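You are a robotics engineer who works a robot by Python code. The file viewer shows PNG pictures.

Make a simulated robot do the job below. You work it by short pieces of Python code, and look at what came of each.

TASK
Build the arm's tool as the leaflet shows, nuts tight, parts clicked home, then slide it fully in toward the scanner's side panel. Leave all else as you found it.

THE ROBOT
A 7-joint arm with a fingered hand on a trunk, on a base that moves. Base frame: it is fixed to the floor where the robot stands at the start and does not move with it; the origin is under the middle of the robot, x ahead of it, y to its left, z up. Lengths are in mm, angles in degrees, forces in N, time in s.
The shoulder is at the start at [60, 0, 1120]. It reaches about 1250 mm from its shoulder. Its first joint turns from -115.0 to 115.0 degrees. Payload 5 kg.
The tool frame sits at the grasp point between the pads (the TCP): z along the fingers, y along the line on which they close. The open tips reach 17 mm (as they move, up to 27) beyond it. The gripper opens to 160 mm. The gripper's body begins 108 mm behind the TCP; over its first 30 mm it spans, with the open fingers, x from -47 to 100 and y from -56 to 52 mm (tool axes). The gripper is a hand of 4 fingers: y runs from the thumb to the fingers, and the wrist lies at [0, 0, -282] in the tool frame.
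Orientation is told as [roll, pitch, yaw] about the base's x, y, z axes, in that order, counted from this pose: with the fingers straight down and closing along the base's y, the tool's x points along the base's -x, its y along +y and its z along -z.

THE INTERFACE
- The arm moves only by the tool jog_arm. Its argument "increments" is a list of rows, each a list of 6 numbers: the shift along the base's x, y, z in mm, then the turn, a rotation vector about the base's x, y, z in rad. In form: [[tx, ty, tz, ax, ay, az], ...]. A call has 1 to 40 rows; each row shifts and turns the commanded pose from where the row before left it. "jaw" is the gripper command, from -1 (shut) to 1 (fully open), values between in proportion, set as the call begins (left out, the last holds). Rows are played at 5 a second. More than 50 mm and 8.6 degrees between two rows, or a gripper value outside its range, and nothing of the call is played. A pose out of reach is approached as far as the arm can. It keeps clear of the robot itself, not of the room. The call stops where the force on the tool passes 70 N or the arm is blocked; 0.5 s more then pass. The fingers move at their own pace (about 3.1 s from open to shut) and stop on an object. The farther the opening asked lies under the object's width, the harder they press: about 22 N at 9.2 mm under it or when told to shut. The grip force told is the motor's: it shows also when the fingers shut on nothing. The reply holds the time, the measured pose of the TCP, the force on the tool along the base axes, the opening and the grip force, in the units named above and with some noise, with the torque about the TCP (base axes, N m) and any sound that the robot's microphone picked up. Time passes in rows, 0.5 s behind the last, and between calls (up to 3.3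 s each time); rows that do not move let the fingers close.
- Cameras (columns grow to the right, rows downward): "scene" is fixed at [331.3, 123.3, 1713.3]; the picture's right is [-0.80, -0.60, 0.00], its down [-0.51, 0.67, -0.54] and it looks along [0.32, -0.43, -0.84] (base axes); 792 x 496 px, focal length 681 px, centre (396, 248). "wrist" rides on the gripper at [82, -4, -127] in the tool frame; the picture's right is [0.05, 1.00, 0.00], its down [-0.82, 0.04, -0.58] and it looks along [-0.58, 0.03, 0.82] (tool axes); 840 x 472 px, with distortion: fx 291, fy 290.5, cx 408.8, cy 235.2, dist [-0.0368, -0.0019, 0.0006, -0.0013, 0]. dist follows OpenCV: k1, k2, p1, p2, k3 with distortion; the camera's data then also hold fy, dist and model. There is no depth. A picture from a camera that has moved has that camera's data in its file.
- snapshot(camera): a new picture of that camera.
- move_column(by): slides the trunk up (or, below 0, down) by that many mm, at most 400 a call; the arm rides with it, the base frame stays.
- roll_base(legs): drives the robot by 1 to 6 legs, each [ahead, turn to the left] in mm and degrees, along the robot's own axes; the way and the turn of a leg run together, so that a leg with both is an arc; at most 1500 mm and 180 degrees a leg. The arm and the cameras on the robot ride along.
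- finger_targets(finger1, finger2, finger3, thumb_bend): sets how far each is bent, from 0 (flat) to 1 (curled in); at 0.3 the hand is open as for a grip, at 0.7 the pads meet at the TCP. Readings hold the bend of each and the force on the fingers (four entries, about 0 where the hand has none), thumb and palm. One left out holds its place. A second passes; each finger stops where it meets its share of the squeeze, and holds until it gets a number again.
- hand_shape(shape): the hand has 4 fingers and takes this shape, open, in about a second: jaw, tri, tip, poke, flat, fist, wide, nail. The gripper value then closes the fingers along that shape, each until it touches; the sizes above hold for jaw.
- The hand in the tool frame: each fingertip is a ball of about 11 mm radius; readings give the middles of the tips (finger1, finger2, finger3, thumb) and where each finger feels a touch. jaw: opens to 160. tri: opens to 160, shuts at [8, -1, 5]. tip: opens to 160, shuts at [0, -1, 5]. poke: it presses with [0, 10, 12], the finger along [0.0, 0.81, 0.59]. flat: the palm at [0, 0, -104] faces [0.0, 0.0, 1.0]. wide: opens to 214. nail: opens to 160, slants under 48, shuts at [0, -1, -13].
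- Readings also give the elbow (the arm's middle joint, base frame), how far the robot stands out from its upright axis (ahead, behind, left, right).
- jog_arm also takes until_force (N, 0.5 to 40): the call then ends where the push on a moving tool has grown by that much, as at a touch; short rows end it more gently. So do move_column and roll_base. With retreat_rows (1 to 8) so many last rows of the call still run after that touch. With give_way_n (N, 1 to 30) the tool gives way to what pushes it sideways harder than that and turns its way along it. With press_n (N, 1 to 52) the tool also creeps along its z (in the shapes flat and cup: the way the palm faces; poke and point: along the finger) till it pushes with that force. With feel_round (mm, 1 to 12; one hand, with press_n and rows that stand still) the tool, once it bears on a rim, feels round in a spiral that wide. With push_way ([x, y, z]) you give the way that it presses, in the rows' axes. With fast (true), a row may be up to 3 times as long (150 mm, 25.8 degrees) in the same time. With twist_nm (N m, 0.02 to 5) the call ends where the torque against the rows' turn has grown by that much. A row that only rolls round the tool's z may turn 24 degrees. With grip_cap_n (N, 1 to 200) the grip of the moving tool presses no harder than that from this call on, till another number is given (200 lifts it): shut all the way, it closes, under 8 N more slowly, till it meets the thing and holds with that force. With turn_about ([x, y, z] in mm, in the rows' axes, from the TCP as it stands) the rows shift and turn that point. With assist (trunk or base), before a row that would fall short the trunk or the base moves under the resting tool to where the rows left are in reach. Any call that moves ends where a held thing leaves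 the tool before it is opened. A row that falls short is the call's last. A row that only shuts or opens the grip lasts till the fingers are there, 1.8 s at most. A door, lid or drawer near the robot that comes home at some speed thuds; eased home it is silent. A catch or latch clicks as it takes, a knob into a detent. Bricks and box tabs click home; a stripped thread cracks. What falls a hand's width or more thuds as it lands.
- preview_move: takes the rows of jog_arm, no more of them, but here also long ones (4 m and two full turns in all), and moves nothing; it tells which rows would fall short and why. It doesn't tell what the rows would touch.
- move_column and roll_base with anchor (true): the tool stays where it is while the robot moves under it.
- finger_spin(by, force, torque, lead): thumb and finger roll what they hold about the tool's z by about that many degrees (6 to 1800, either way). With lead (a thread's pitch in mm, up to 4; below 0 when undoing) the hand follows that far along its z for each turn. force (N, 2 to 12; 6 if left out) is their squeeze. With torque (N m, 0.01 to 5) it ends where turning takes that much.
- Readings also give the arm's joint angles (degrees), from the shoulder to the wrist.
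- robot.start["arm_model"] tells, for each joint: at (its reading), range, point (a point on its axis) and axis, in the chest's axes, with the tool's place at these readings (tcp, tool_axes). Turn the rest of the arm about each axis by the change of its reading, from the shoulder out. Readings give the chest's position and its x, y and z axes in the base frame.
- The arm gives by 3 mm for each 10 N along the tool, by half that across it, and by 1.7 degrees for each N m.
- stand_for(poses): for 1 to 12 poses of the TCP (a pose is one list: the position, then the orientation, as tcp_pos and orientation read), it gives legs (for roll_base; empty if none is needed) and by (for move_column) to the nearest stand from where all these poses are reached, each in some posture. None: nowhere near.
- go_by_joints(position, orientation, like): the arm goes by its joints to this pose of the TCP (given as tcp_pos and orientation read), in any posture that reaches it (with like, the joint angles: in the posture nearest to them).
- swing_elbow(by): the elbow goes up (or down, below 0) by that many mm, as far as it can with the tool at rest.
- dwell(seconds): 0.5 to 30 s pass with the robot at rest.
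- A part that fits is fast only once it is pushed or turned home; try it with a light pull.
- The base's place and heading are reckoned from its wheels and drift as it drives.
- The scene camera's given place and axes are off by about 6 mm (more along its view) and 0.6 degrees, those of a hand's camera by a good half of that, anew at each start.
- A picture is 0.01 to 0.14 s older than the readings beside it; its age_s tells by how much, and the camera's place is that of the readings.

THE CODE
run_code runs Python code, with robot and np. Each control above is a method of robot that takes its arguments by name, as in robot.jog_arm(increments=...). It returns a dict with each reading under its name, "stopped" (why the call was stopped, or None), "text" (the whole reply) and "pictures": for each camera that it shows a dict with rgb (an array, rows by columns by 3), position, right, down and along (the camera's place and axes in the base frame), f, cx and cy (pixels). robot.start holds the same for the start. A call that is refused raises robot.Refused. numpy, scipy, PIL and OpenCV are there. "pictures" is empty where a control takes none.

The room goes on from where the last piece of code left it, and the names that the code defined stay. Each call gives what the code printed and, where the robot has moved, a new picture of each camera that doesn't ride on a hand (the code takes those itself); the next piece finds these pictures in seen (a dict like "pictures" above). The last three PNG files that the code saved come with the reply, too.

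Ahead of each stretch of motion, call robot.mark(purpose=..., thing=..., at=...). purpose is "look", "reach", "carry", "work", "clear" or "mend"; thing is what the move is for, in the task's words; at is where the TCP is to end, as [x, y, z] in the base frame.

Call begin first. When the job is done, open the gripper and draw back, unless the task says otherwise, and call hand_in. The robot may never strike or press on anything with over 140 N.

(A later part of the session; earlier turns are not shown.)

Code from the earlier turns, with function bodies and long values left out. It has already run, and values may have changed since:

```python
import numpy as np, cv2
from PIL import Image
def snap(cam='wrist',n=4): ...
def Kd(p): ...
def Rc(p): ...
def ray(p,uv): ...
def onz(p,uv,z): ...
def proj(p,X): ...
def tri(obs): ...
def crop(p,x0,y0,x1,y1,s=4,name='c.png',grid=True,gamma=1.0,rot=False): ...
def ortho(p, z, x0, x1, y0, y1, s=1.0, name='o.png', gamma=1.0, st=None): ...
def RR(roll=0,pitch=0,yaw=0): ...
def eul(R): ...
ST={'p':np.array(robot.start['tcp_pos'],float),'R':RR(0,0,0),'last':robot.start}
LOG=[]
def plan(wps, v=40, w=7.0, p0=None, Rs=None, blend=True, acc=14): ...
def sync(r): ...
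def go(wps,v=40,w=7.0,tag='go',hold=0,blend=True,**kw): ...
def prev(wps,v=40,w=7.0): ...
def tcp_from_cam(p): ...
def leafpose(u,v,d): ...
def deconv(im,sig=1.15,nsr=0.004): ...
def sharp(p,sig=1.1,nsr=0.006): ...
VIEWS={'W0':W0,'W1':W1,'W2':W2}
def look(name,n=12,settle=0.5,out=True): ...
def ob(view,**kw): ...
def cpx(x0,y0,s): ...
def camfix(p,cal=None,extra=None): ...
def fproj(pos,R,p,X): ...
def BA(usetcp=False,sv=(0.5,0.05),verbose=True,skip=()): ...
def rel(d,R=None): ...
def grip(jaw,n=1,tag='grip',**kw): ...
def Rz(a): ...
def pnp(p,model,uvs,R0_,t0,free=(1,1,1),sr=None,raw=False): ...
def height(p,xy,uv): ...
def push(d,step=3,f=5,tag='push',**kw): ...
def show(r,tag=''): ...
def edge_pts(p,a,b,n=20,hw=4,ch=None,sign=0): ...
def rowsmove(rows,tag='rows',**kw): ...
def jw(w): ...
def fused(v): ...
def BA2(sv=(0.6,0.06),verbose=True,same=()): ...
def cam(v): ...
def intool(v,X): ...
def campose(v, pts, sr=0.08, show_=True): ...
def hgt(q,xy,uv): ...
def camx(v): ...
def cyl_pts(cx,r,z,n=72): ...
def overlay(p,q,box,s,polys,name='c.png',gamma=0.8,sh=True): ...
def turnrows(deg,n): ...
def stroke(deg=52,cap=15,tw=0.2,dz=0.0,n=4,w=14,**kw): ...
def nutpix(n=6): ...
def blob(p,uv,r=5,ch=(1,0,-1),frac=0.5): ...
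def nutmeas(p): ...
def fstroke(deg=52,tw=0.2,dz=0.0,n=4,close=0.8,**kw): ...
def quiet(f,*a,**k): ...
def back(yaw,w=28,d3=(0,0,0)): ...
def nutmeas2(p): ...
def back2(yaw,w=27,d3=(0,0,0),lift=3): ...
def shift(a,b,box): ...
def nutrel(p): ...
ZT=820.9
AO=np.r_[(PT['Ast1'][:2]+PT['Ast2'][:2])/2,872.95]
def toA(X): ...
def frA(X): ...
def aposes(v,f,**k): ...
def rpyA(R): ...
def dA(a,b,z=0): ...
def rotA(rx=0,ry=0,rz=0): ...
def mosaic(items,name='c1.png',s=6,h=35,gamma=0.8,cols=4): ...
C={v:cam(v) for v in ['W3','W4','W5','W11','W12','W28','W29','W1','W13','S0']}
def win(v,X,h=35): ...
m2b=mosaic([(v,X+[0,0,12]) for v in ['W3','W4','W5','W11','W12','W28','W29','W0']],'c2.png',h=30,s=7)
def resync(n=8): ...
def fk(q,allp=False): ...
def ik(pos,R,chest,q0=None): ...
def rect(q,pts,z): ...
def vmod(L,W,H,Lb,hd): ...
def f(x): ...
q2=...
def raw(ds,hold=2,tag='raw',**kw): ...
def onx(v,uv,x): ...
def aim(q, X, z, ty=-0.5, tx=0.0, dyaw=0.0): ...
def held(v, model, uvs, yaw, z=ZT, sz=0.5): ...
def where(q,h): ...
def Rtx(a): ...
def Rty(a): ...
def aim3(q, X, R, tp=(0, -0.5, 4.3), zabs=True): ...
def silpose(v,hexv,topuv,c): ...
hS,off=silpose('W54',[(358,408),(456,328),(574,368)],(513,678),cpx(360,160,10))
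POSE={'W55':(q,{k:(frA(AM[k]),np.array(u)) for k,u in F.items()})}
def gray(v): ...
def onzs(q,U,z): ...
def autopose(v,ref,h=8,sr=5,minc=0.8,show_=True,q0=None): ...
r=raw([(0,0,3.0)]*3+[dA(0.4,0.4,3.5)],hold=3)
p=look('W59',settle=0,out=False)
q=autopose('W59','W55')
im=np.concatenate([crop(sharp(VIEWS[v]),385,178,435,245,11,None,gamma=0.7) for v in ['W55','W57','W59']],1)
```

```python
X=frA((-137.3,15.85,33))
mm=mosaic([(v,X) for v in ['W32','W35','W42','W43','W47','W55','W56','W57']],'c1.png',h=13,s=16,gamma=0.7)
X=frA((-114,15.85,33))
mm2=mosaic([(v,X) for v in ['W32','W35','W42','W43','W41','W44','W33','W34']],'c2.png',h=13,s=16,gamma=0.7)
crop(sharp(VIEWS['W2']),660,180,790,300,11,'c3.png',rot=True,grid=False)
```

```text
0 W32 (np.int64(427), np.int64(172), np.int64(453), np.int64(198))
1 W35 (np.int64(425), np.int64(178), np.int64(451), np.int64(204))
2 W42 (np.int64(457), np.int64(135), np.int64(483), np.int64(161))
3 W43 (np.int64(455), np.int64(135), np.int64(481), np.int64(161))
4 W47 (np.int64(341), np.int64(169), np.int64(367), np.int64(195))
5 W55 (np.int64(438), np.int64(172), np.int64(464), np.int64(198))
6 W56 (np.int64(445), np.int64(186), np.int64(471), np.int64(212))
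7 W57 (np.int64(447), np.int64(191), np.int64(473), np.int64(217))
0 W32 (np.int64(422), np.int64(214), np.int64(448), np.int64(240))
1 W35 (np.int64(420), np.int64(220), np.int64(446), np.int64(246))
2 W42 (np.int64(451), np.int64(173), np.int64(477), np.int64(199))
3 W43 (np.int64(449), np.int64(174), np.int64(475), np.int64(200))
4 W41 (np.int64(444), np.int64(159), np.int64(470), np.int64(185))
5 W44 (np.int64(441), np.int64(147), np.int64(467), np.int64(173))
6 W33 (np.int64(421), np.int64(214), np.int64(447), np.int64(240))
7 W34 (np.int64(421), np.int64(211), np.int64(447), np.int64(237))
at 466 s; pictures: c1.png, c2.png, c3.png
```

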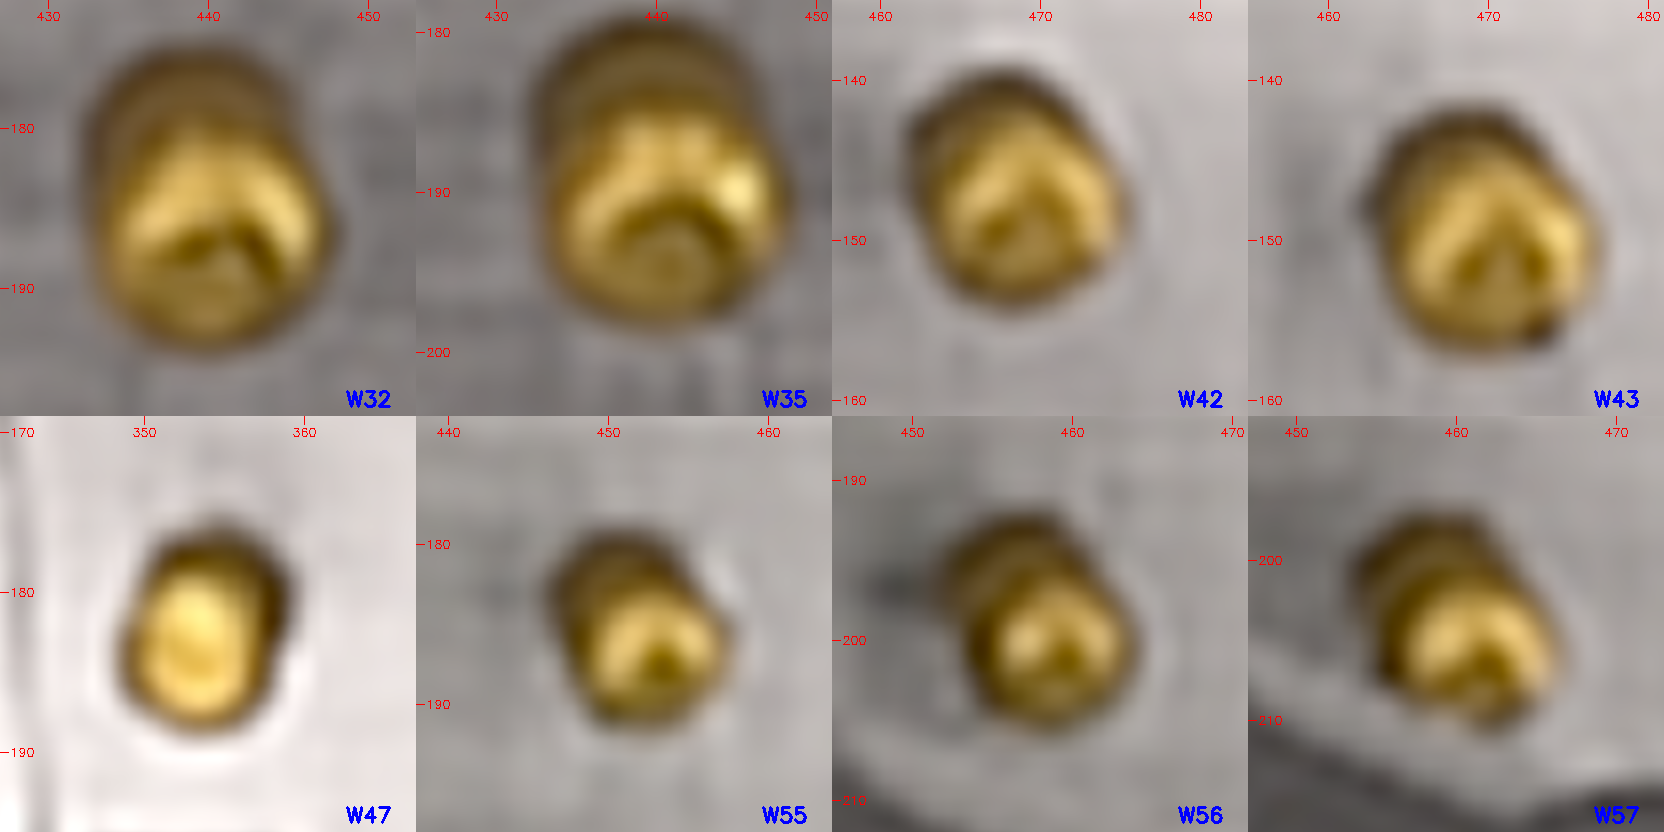

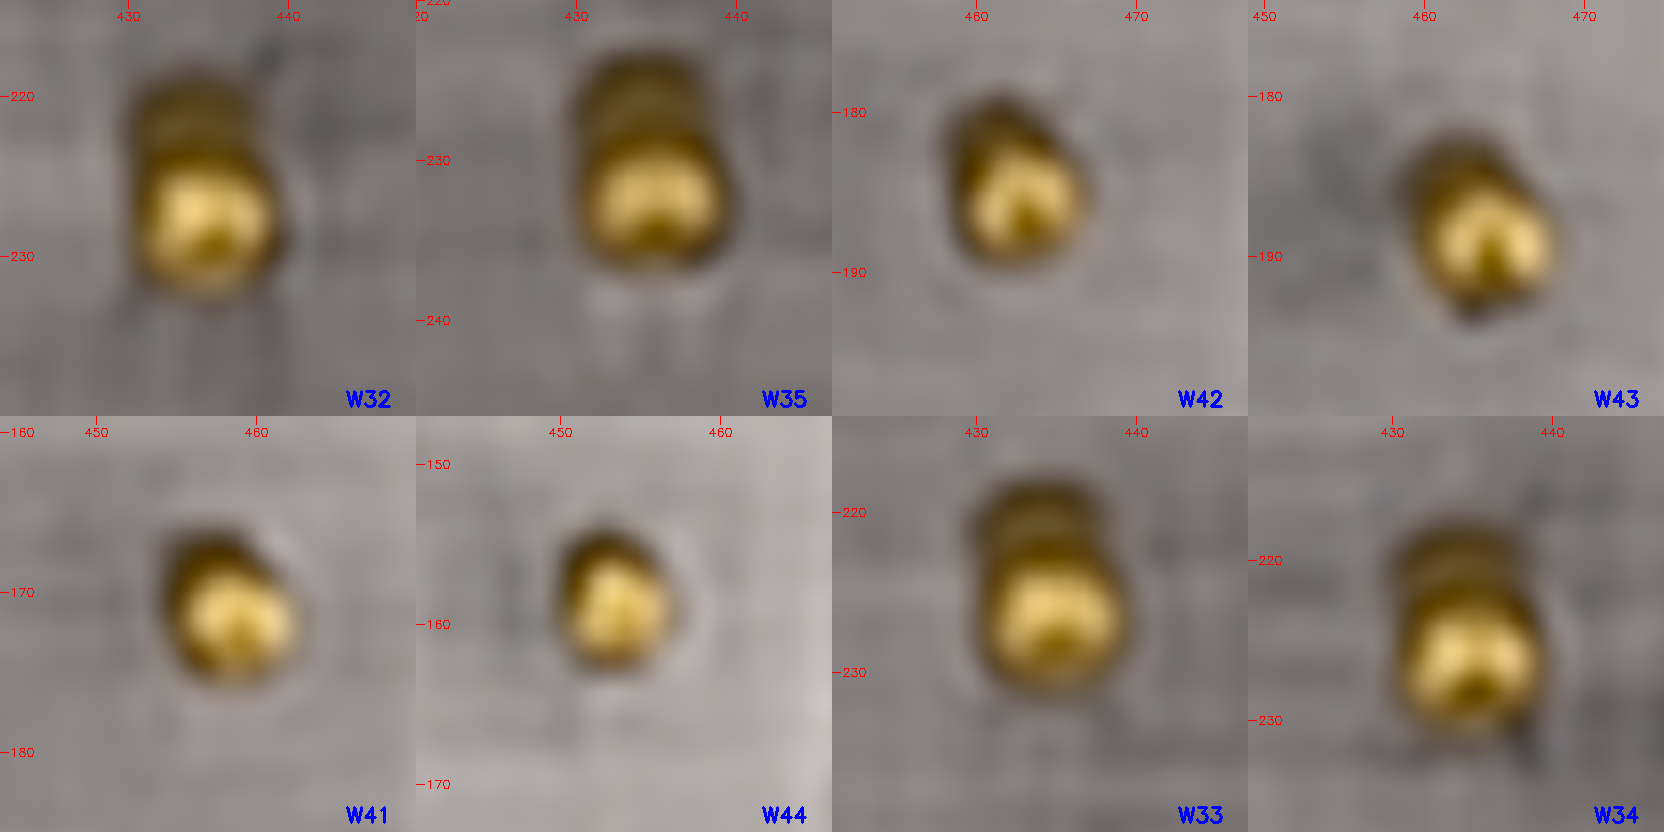

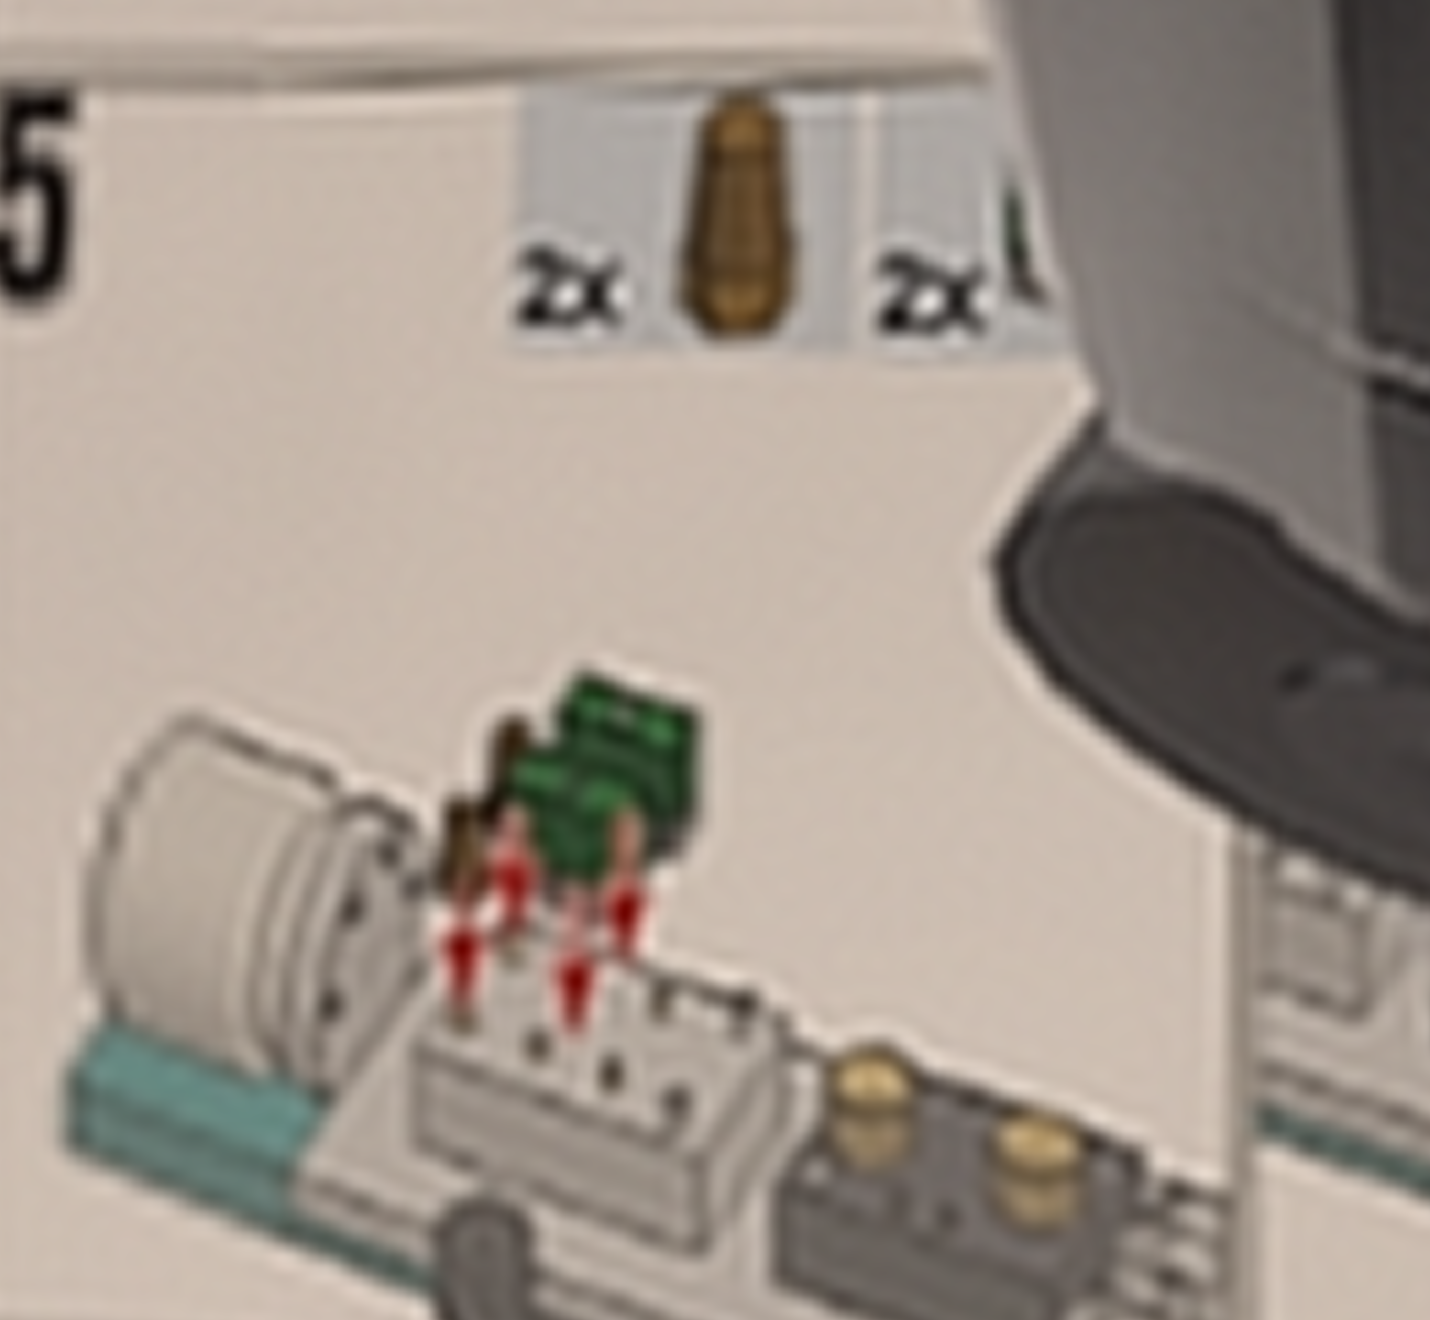

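```python
c1=cpx(280,60,6);c2=cpx(320,230,6)
q32=aposes('W32',{'cRL':c1(82,117),'cRR':c1(1456,187),'cFL':c2(107,720),'cFR':c2(813,742),'s1L':c2(279,716),'s2L':c2(284,780),'s1R':c2(646,727),'s2R':c2(634,790),'hL':c2(274,612),'hR':c2(657,622),'pA':c2(772,697),'jL1':c2(340,1012),'jR1':c2(565,1018)})
for nm,qq,u in [('32',q32,mm(215,278)),('42',q2,mm(1030,240)),('55',POSE['W55'][0],mm(662,668)),('56',POSE['W56'][0],mm(1060,662))]:
    print(nm,hgt(qq,frA((-137.1,15.9,0)),u)[0]-AO[2],[toA(onz(qq,u,AO[2]+z)).round(2) for z in (36,37,38)])
for nm,qq,u in [('32',q32,mm(195,45)),('42',q2,mm(1000,66)),('55',POSE['W55'][0],mm(620,527)),('56',POSE['W56'][0],mm(1020,510))]:
    print('base rear edge',nm,[toA(onz(qq,u,AO[2]+z)).round(2) for z in (29,30)])
# touch x statistics
for l in LOG[-45:]:
    r=l[1]
    if 'touch' in r and r['shape']=='tip':
        t=r['touch'];print(l[0],r['clock'],t,[r['fingertips'][i] for i in (1,3)])
```

```text
campose W32 [ 0.24 -1.3  -0.56  0.07 -0.03 -0.04] T [ 548.7  -343.82  899.35] res [2.  1.2 1.5 1.5 0.5 0.6 0.3 0.6 0.4 0.2 0.4 0.5 0.5]
32 38.13500509816731 [array([-135.98,   16.1 ,   36.  ]), array([-136.49,   15.96,   37.  ]), array([-137.  ,   15.82,   38.  ])]
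42 38.061924923630954 [array([-136.28,   16.16,   36.  ]), array([-136.62,   15.94,   37.  ]), array([-136.96,   15.72,   38.  ])]
55 36.68752744745257 [array([-137.  ,   16.51,   36.  ]), array([-137.49,   16.23,   37.  ]), array([-137.99,   15.95,   38.  ])]
56 36.491687670927604 [array([-136.93,   16.24,   36.  ]), array([-137.49,   15.92,   37.  ]), array([-138.05,   15.61,   38.  ])]
base rear edge 32 [array([-139.79,   15.69,   29.  ]), array([-140.24,   15.56,   30.  ])]
base rear edge 42 [array([-140.06,   15.7 ,   29.  ]), array([-140.36,   15.49,   30.  ])]
base rear edge 55 [array([-140.08,   15.77,   29.  ]), array([-140.54,   15.5 ,   30.  ])]
base rear edge 56 [array([-139.8,   15.8,   29. ]), array([-140.31,   15.5 ,   30.  ])]
grip 409.2 [None, [-0.9, 8.0, 5.3], None, [-0.6, -7.8, 2.5]] [[0.3, 15.1, 6.5], [-0.5, -16.7, 2.6]]
go 412.9 [None, [0.5, 8.6, 5.4], None, [-0.2, -8.4, 3.8]] [[0.3, 15.1, 6.5], [-0.5, -16.7, 2.6]]
go 414.4 [None, [0.0, 7.8, 5.2], None, [0.1, -7.9, 2.7]] [[0.3, 15.1, 6.5], [-0.5, -16.7, 2.6]]
push 415.8 [None, [-0.1, 8.0, 4.3], None, [-0.6, -8.5, 2.9]] [[0.3, 15.1, 6.5], [-0.5, -16.7, 2.6]]
raw 418.0 [None, [-0.5, 7.8, 6.0], None, [-0.2, -7.4, 2.7]] [[0.3, 15.1, 6.5], [-0.5, -16.7, 2.6]]
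raw 419.3 [None, [0.8, 9.0, 5.5], None, [0.2, -6.5, 2.8]] [[-0.2, 16.2, 4.8], [-0.5, -16.7, 2.6]]
pull 420.4 [None, [0.3, 9.1, 4.8], None, [0.7, -7.7, 3.2]] [[-0.2, 16.2, 4.8], [-0.5, -16.7, 2.6]]
pull 421.3 [None, [0.2, 9.0, 4.7], None, [0.4, -8.0, 2.5]] [[0.1, 14.5, 5.9], [-0.5, -16.7, 2.6]]
grip 430.4 [None, [-0.5, 17.6, 4.6], None, [0.3, -18.0, 3.3]] [[-0.4, 25.0, 4.7], [0.0, -26.9, 3.1]]
go 434.8 [None, [0.6, 18.2, 5.0], None, [-0.4, -18.1, 3.6]] [[-0.4, 25.0, 4.7], [0.0, -26.9, 3.1]]
go 436.1 [None, [-0.1, 17.7, 4.6], None, [-0.1, -18.1, 3.2]] [[-0.4, 25.0, 4.7], [0.0, -26.9, 3.1]]
push 437.7 [None, [-0.4, 17.9, 5.2], None, [0.4, -18.2, 2.9]] [[-0.4, 25.0, 4.7], [0.0, -26.9, 3.1]]
raw 439.4 [None, [-0.2, 18.4, 5.0], None, [0.4, -18.3, 3.1]] [[-0.4, 25.0, 4.7], [0.0, -26.9, 3.1]]
raw 441.1 [None, [0.4, 17.8, 4.9], None, [0.0, -17.8, 3.5]] [[-0.7, 25.6, 5.0], [0.0, -26.9, 3.1]]
raw 442.2 [None, [0.0, 18.2, 5.5], None, [-0.4, -17.8, 2.8]] [[-0.7, 25.6, 5.0], [0.0, -26.9, 3.1]]
pull 443.5 [None, [0.3, 18.4, 5.2], None, [-0.3, -18.0, 4.2]] [[-0.1, 24.6, 5.6], [0.0, -26.9, 3.1]]
pull 444.4 [None, [-0.2, 18.0, 4.7], None, [-0.3, -18.1, 4.1]] [[-0.1, 24.6, 5.6], [0.1, -27.7, 4.4]]
grip 454.6 [None, [1.6, 7.1, 6.2], None, [0.2, -5.2, 4.9]] [[-0.3, 15.2, 5.5], [-0.2, -14.4, 3.6]]
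go 459.0 [None, [1.2, 7.8, 5.9], None, [0.5, -4.4, 4.6]] [[-0.3, 15.2, 5.5], [0.2, -12.9, 2.9]]
go 460.8 [None, [1.7, 6.9, 4.3], None, [1.4, -4.9, 5.0]] [[-0.3, 15.2, 5.5], [0.2, -12.9, 2.9]]
raw 462.3 [None, [0.6, 7.4, 5.0], None, [0.2, -4.9, 4.4]] [[-0.3, 15.2, 5.5], [0.2, -12.9, 2.9]]
raw 464.2 [None, [1.2, 7.4, 4.9], None, [1.1, -5.0, 5.0]] [[-0.3, 15.2, 5.5], [0.2, -12.9, 2.9]]
raw 465.8 [None, [0.9, 7.1, 5.9], None, [1.0, -4.8, 4.7]] [[-0.8, 14.0, 6.3], [0.0, -14.5, 3.6]]
at 466 s; pictures: none, as the robot has not moved
```

```python
for v in ['W12','W13','W14','W15','W16','W17','W18','W19','W20','W21','W22','W24','W25','W26']:
    rd=VIEWS[v]['read'];q=cam(v)
    im=VIEWS[v]['rgb'];y=(im[...,0]+im[...,1])/2-im[...,2]
    m=(y>45).astype(np.uint8);m[:190]=0;m[270:]=0;m[:,:370]=0;m[:,445:]=0
    ys,xs=np.nonzero(m);print(v,rd.get('touch'),rd['tcp_pos'],'vmin,vmax',ys.min(),ys.max(),'u',xs.min(),xs.max(), intool(v,frA((-24,0,44.5))).round(1), intool(v,frA((24,0,44.5))).round(1))
im=np.concatenate([crop(sharp(VIEWS[v]),375,185,445,260,8,None,gamma=0.7) for v in ['W12','W13','W24']],1);Image.fromarray(im).save('c1.png')
```

```text
W12 [None, [-0.5, 11.8, 5.9], None, [-0.7, -11.9, 3.4]] [573.6, 17.9, 839.2] vmin,vmax 193 242 u 387 428 [-59.1 442.5 -78.1] [-59.4 490.5 -78.1]
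W13 [None, [0.6, 10.2, 5.6], None, [-1.4, -11.4, 3.6]] [551.5, -428.7, 957.7] vmin,vmax 191 241 u 386 428 [ 0.6 -0.2 40.2] [ 0.3 47.8 40.2]
W14 [None, [0.0, 10.5, 5.6], None, [0.4, -12.7, 3.9]] [552.7, -428.4, 924.8] vmin,vmax 193 244 u 386 436 [ 0.2 -0.2  7.2] [-0.  47.8  7.3]
W15 [None, [-6.1, 18.7, 16.6], None, None] [553.5, -430.5, 927.4] vmin,vmax 205 238 u 389 427 [-2.4  0.1 10.1] [45.6 -0.8 10.9]
W16 None [552.7, -428.9, 923.7] vmin,vmax 198 244 u 385 436 [ 0.7 -0.8  6.2] [ 0.8 47.2  6.3]
W17 None [552.9, -425.9, 926.1] vmin,vmax 197 235 u 390 431 [2.3 0.7 8.7] [47.4 17.1  8.1]
W18 None [553.1, -428.1, 923.1] vmin,vmax 193 259 u 385 437 [ 0.  -0.2  5.6] [-21.1  43.    5.8]
W19 [[28.2, 93.1, 13.1], [0.2, 11.4, 5.7], None, [0.6, -12.2, 3.9]] [552.8, -427.7, 922.5] vmin,vmax 202 243 u 387 428 [0.  0.2 5.1] [21.1 43.3  5. ]
W20 [None, [-5.9, 22.5, 16.3], None, None] [543.7, -426.6, 919.0] vmin,vmax 190 227 u 385 431 [10.1 -0.4  1.7] [19.  46.8  1.6]
W21 None [559.4, -430.6, 922.8] vmin,vmax 190 260 u 380 444 [-5.6 -4.1  5.4] [-14.6  43.    5.5]
W22 None [553.7, -427.3, 922.3] vmin,vmax 195 251 u 388 431 [-0.5  0.6  4.8] [-13.   46.9   4.9]
W24 [None, [-0.2, 11.2, 6.3], None, [0.2, -12.0, 3.8]] [955.8, -416.3, 838.4] vmin,vmax 200 241 u 388 426 [-79.8 395.6 -77.6] [-32.3 402.6 -77.7]
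W25 [None, [0.2, 11.4, 5.6], None, [-0.2, -12.3, 4.0]] [555.9, -476.5, 958.4] vmin,vmax 192 242 u 372 428 [ 24.3 -42.   40.9] [ 1.2  0.  41. ]
W26 [None, [-0.2, 10.7, 5.6], None, [-0.1, -11.7, 3.8]] [557.7, -476.5, 924.2] vmin,vmax 202 243 u 386 428 [ 22.4 -42.8   6.6] [-0.8 -0.8  6.8]
at 466 s; pictures: c1.png
```

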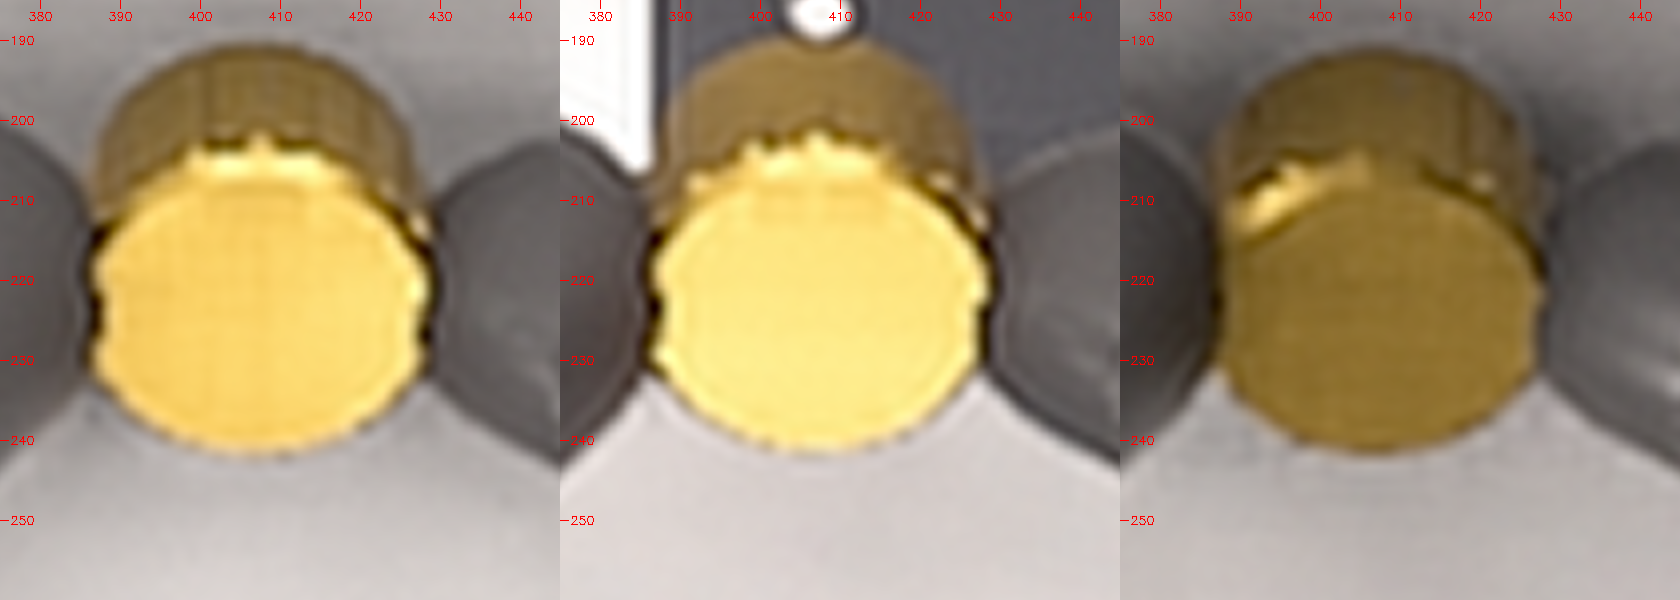

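```python
r=raw([dA(0.5,0.15,1.2),dA(0.5,0.15,0)]+[(0,0,-1.5)]*4,hold=4)
p=look('W60',settle=0,out=False)
q=autopose('W60','W55');a,_=where(q,hS)
im=np.concatenate([crop(sharp(VIEWS[v]),385,178,435,245,11,None,gamma=0.7) for v in ['W57','W59','W60']],1);Image.fromarray(im).save('c1.png')
```

```text
raw t 467.9 pos [525.9, -317.1, 925.2] ori [5.2, -0.3, -85.5] F [0.3, -0.9, -0.2] T [-0.02, 0.02, -0.02] w 9.2 g 9.3
   >> mean force: [-0.26, -0.97, -0.02] | touch: [-, [1.3, 6.3, 6.0], -, [0.2, -5.0, 6.5]]
W60 tcp [525.9, -317.1, 925.2] [5.2, -0.3, -85.5] camtcp [ 526.74 -316.98  925.31] [  5.19  -0.07 -85.45] w 9.2 F [0.3, -0.9, -0.2]
 matched ['m_cRR', 'cRL', 'cRR', 'hL', 'hR', 's1L', 's2L', 's1R', 's2R', 'jL1', 'jR1', 'pA', 'cFL', 'cFR']
 campose W60 [ 0.25 -1.62 -0.42  0.01  0.04 -0.  ] T [ 526.45 -318.65  924.89] res [0.3 0.2 0.6 0.7 0.3 0.4 0.2 0.3 0.3 0.1 0.1 0.3 0.4 0.7]
 part in A [-135.76  -15.8    29.85] [0.01 0.   0.04]
at 468 s; pictures: scene, c1.png
```

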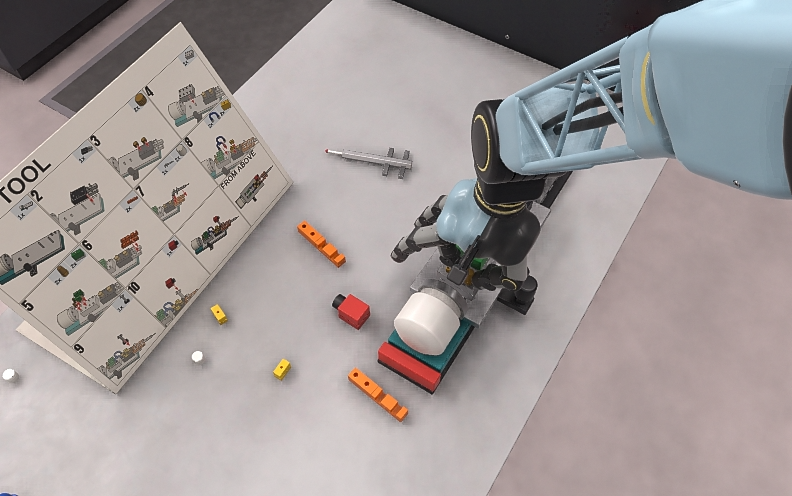

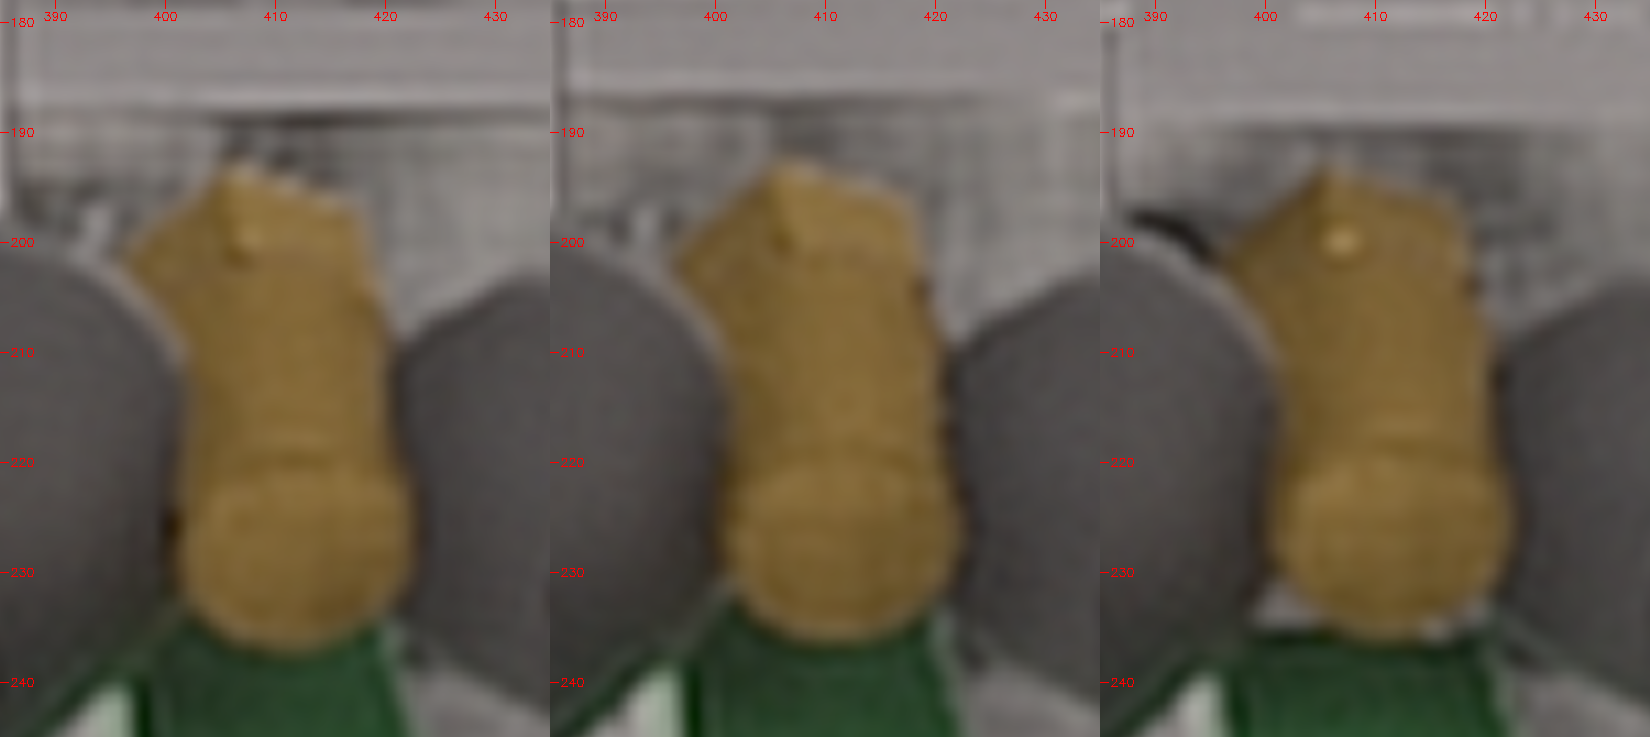

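```python
robot.mark(purpose='work',thing='brass silencer',at=[526.5,-318.5,922])
r=raw([dA(0.1,0,-1.6)]+[(0,0,-1.6)]*4,hold=3)
print(r['finger forces'])
p=look('W61',settle=0,out=False)
q=autopose('W61','W55');a,_=where(q,hS)
im=np.concatenate([crop(sharp(VIEWS[v]),385,178,435,245,11,None,gamma=0.7) for v in ['W59','W60','W61']],1);Image.fromarray(im).save('c1.png')
```

```text
raw t 469.6 pos [526.0, -317.8, 921.1] ori [5.2, -0.2, -85.6] F [-3.7, -0.6, 13.6] T [0.01, 0.0, 0.0] w 10.6 g 22.1
   >> mean force: [-2.91, -0.95, 12.77] | touch: [-, [0.6, 8.3, 5.5], -, [0.9, -5.6, 5.3]] | heard: snap
[0.0, 20.9, 0.0, 0.1, 24.3, 0.0]
W61 tcp [526.0, -317.8, 921.1] [5.2, -0.2, -85.6] camtcp [ 526.71 -318.38  921.59] [  5.26  -0.11 -85.52] w 10.6 F [-3.7, -0.6, 13.6]
 matched ['m_cRR', 'cRL', 'hL', 'hR', 's1L', 's2L', 's1R', 's2R', 'jL1', 'jR1', 'pA', 'cFL', 'cFR']
 campose W61 [ 0.36 -1.65  0.09  0.01  0.03  0.01] T [ 526.64 -319.68  921.36] res [0.2 0.1 0.5 0.3 0.2 0.2 0.3 0.3 0.3 0.3 0.3 0.3 0.9]
 part in A [-134.73  -15.67   26.32] [ 0.06  0.02 -0.04]
at 470 s; pictures: scene, c1.png
```

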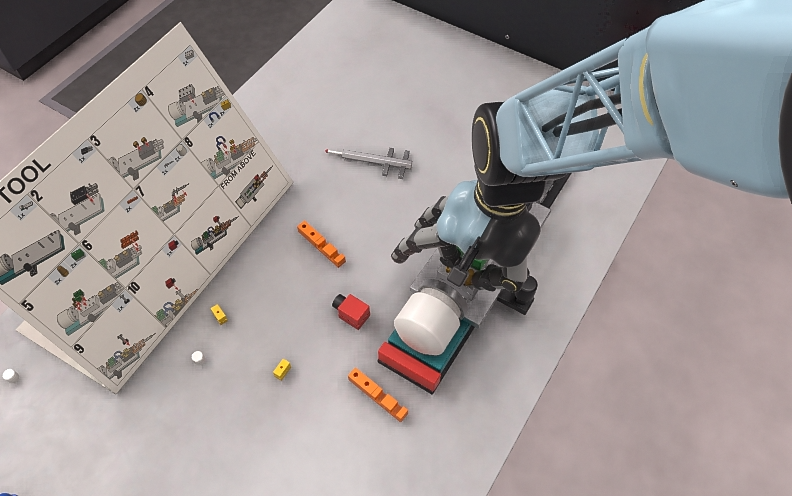

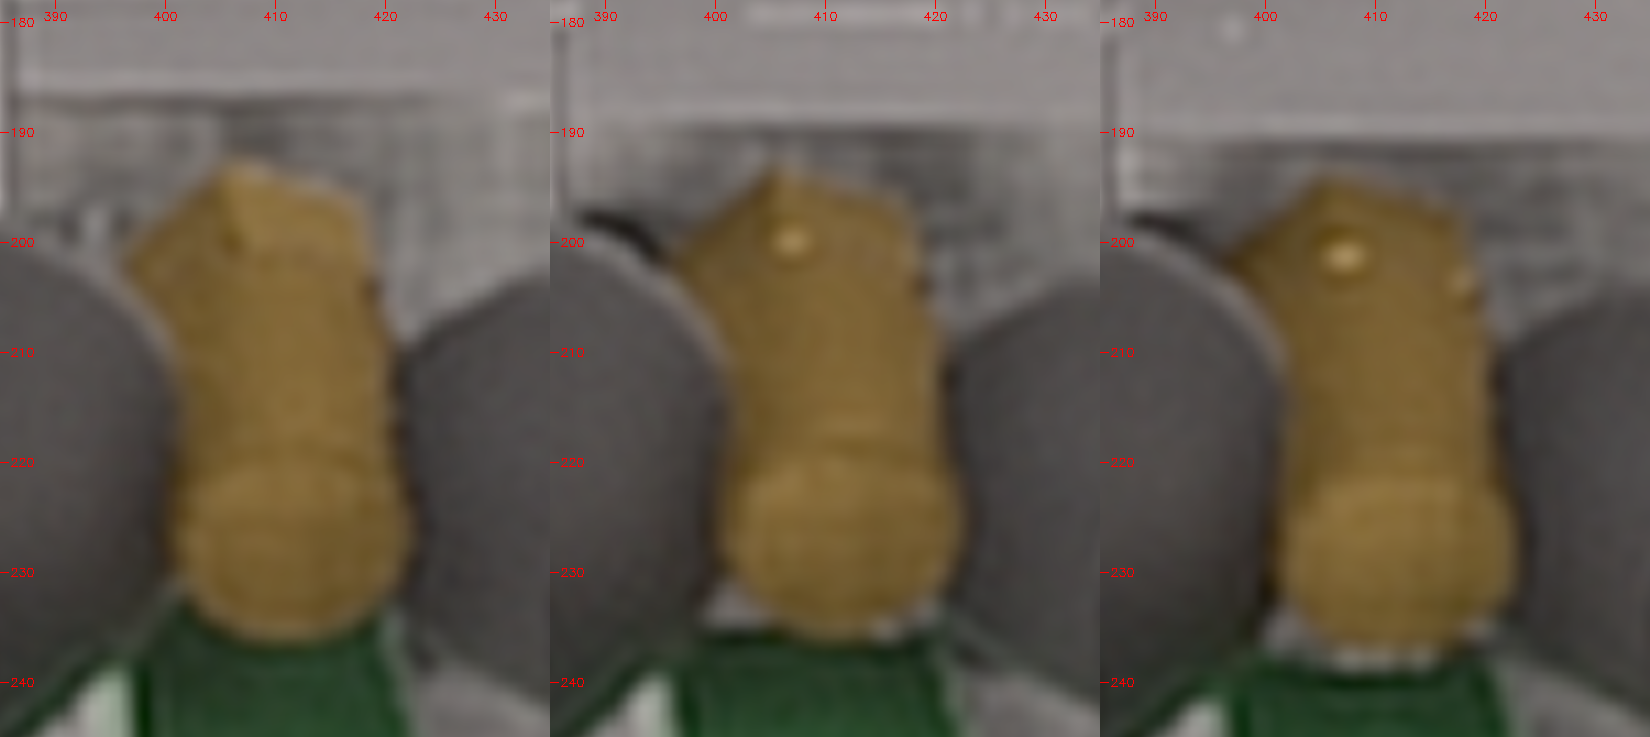

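```python
r=raw([(-0.15,0,2.5)]*3,hold=3,tag='pull')
if r['mean force'][2]<-1.0:
    robot.mark(purpose='clear',thing='brass silencer',at=[526,-318,985])
    r=grip(jw(21),tag='open')
    print(ST['p'],eul(ST['R']))
    r=go([rel((0,0,58))],v=30)
    p=look('W62',settle=0)
```

```text
pull t 470.9 pos [526.2, -318.2, 924.5] ori [5.0, -0.3, -85.5] F [-0.5, -0.6, -4.0] T [-0.02, -0.01, -0.03] w 10.2 g 22.7
   >> mean force: [0.41, -0.79, -3.5] | touch: [-, [0.9, 7.6, 5.1], -, [1.6, -5.0, 5.4]]
open t 472.4 pos [526.6, -318.7, 925.5] ori [5.0, -0.3, -85.5] F [0.6, -0.5, 1.0] T [-0.03, -0.03, -0.03] w 20.1 g 0.0
   >> mean force: [0.07, -0.3, -1.13]
   tips [[30.3, 114.8, -7.2], [-0.4, 21.4, 6.1], [-30.1, 118.1, -10.1], [0.2, -22.5, 3.8]] ff [0.1, 0.0, 0.0, 0.1, 0.1, 0.0]
[ 526.51 -318.17  924.7 ] [  5.    0.  -85.4]
go t 473.7 pos [525.6, -317.3, 983.1] ori [5.0, -0.3, -85.5] F [0.2, -0.6, 0.7] T [0.03, -0.03, 0.01] w 21.2 g 0.1
   err [-0.91  0.87  0.4 ] q [28.0, 21.4, -7.0, 115.5, 8.8, 39.5, -45.7]
W62 tcp [525.6, -317.3, 983.1] [5.0, -0.3, -85.5] camtcp [ 526.32 -317.    981.5 ] [  5.16  -0.07 -85.49] w 21.2 F [0.2, -0.6, 0.7]
at 474 s; pictures: scene, w.png
```

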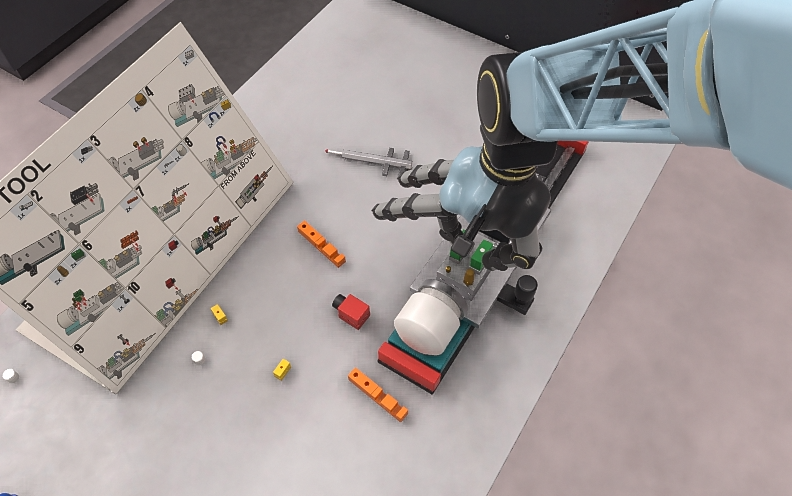

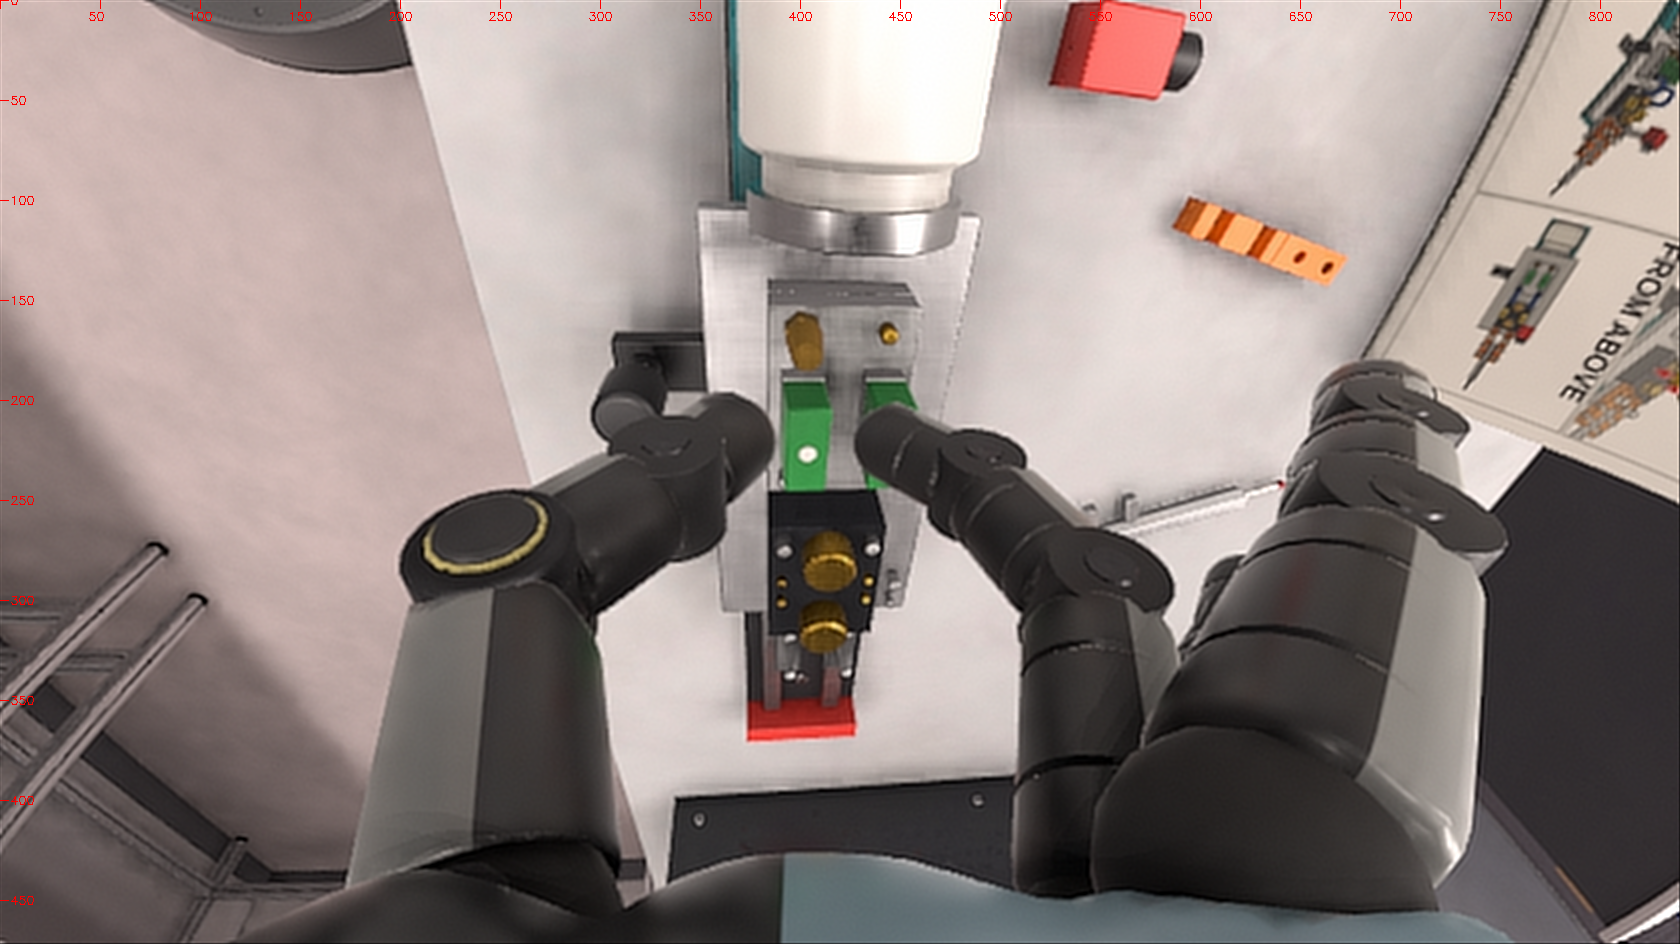

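```python
X=onz(C['W11'],m2b(1400,268),ZT+24);print(X, onz(C['W12'],m2b(124,708),ZT+24))
ST['p']=np.array([526.1,-317.6,982.8])
Rt=RR(0,0,-105.4)@Rtx(-5)
robot.mark(purpose='reach',thing='brass silencer',at=[457,291,843])
wps=[((523,-295,993),None),((500,-100,992),RR(0,0,-92)@Rtx(-5)),((460,270,915),Rt),((457,291.5,884),None)]
r=go(wps,v=45,jaw=jw(26),hold=1)
p=look('W63')
crop(sharp(p),360,140,460,250,10,'c1.png',gamma=0.8)
crop(sharp(VIEWS['W62']),375,135,470,240,11,'c2.png',gamma=0.8)
```

```text
[458.93 288.79 844.9 ] [457.96 289.32 844.9 ]
go t 477.9 pos [456.0, 291.7, 885.6] ori [4.9, -0.5, -105.5] F [0.4, 0.0, -1.1] T [0.0, 0.0, 0.02] w 25.7 g 0.1
   err [-1.   0.2  1.6] q [-38.4, 25.0, -1.8, 127.1, -7.9, 25.5, 59.2]
W63 tcp [456.2, 291.8, 885.5] [4.9, -0.5, -105.5] camtcp [457.51 291.36 885.93] [   4.95   -0.34 -105.63] w 25.7 F [0.3, -0.2, -0.4]
at 478 s; pictures: scene, w.png, c1.png, c2.png
```

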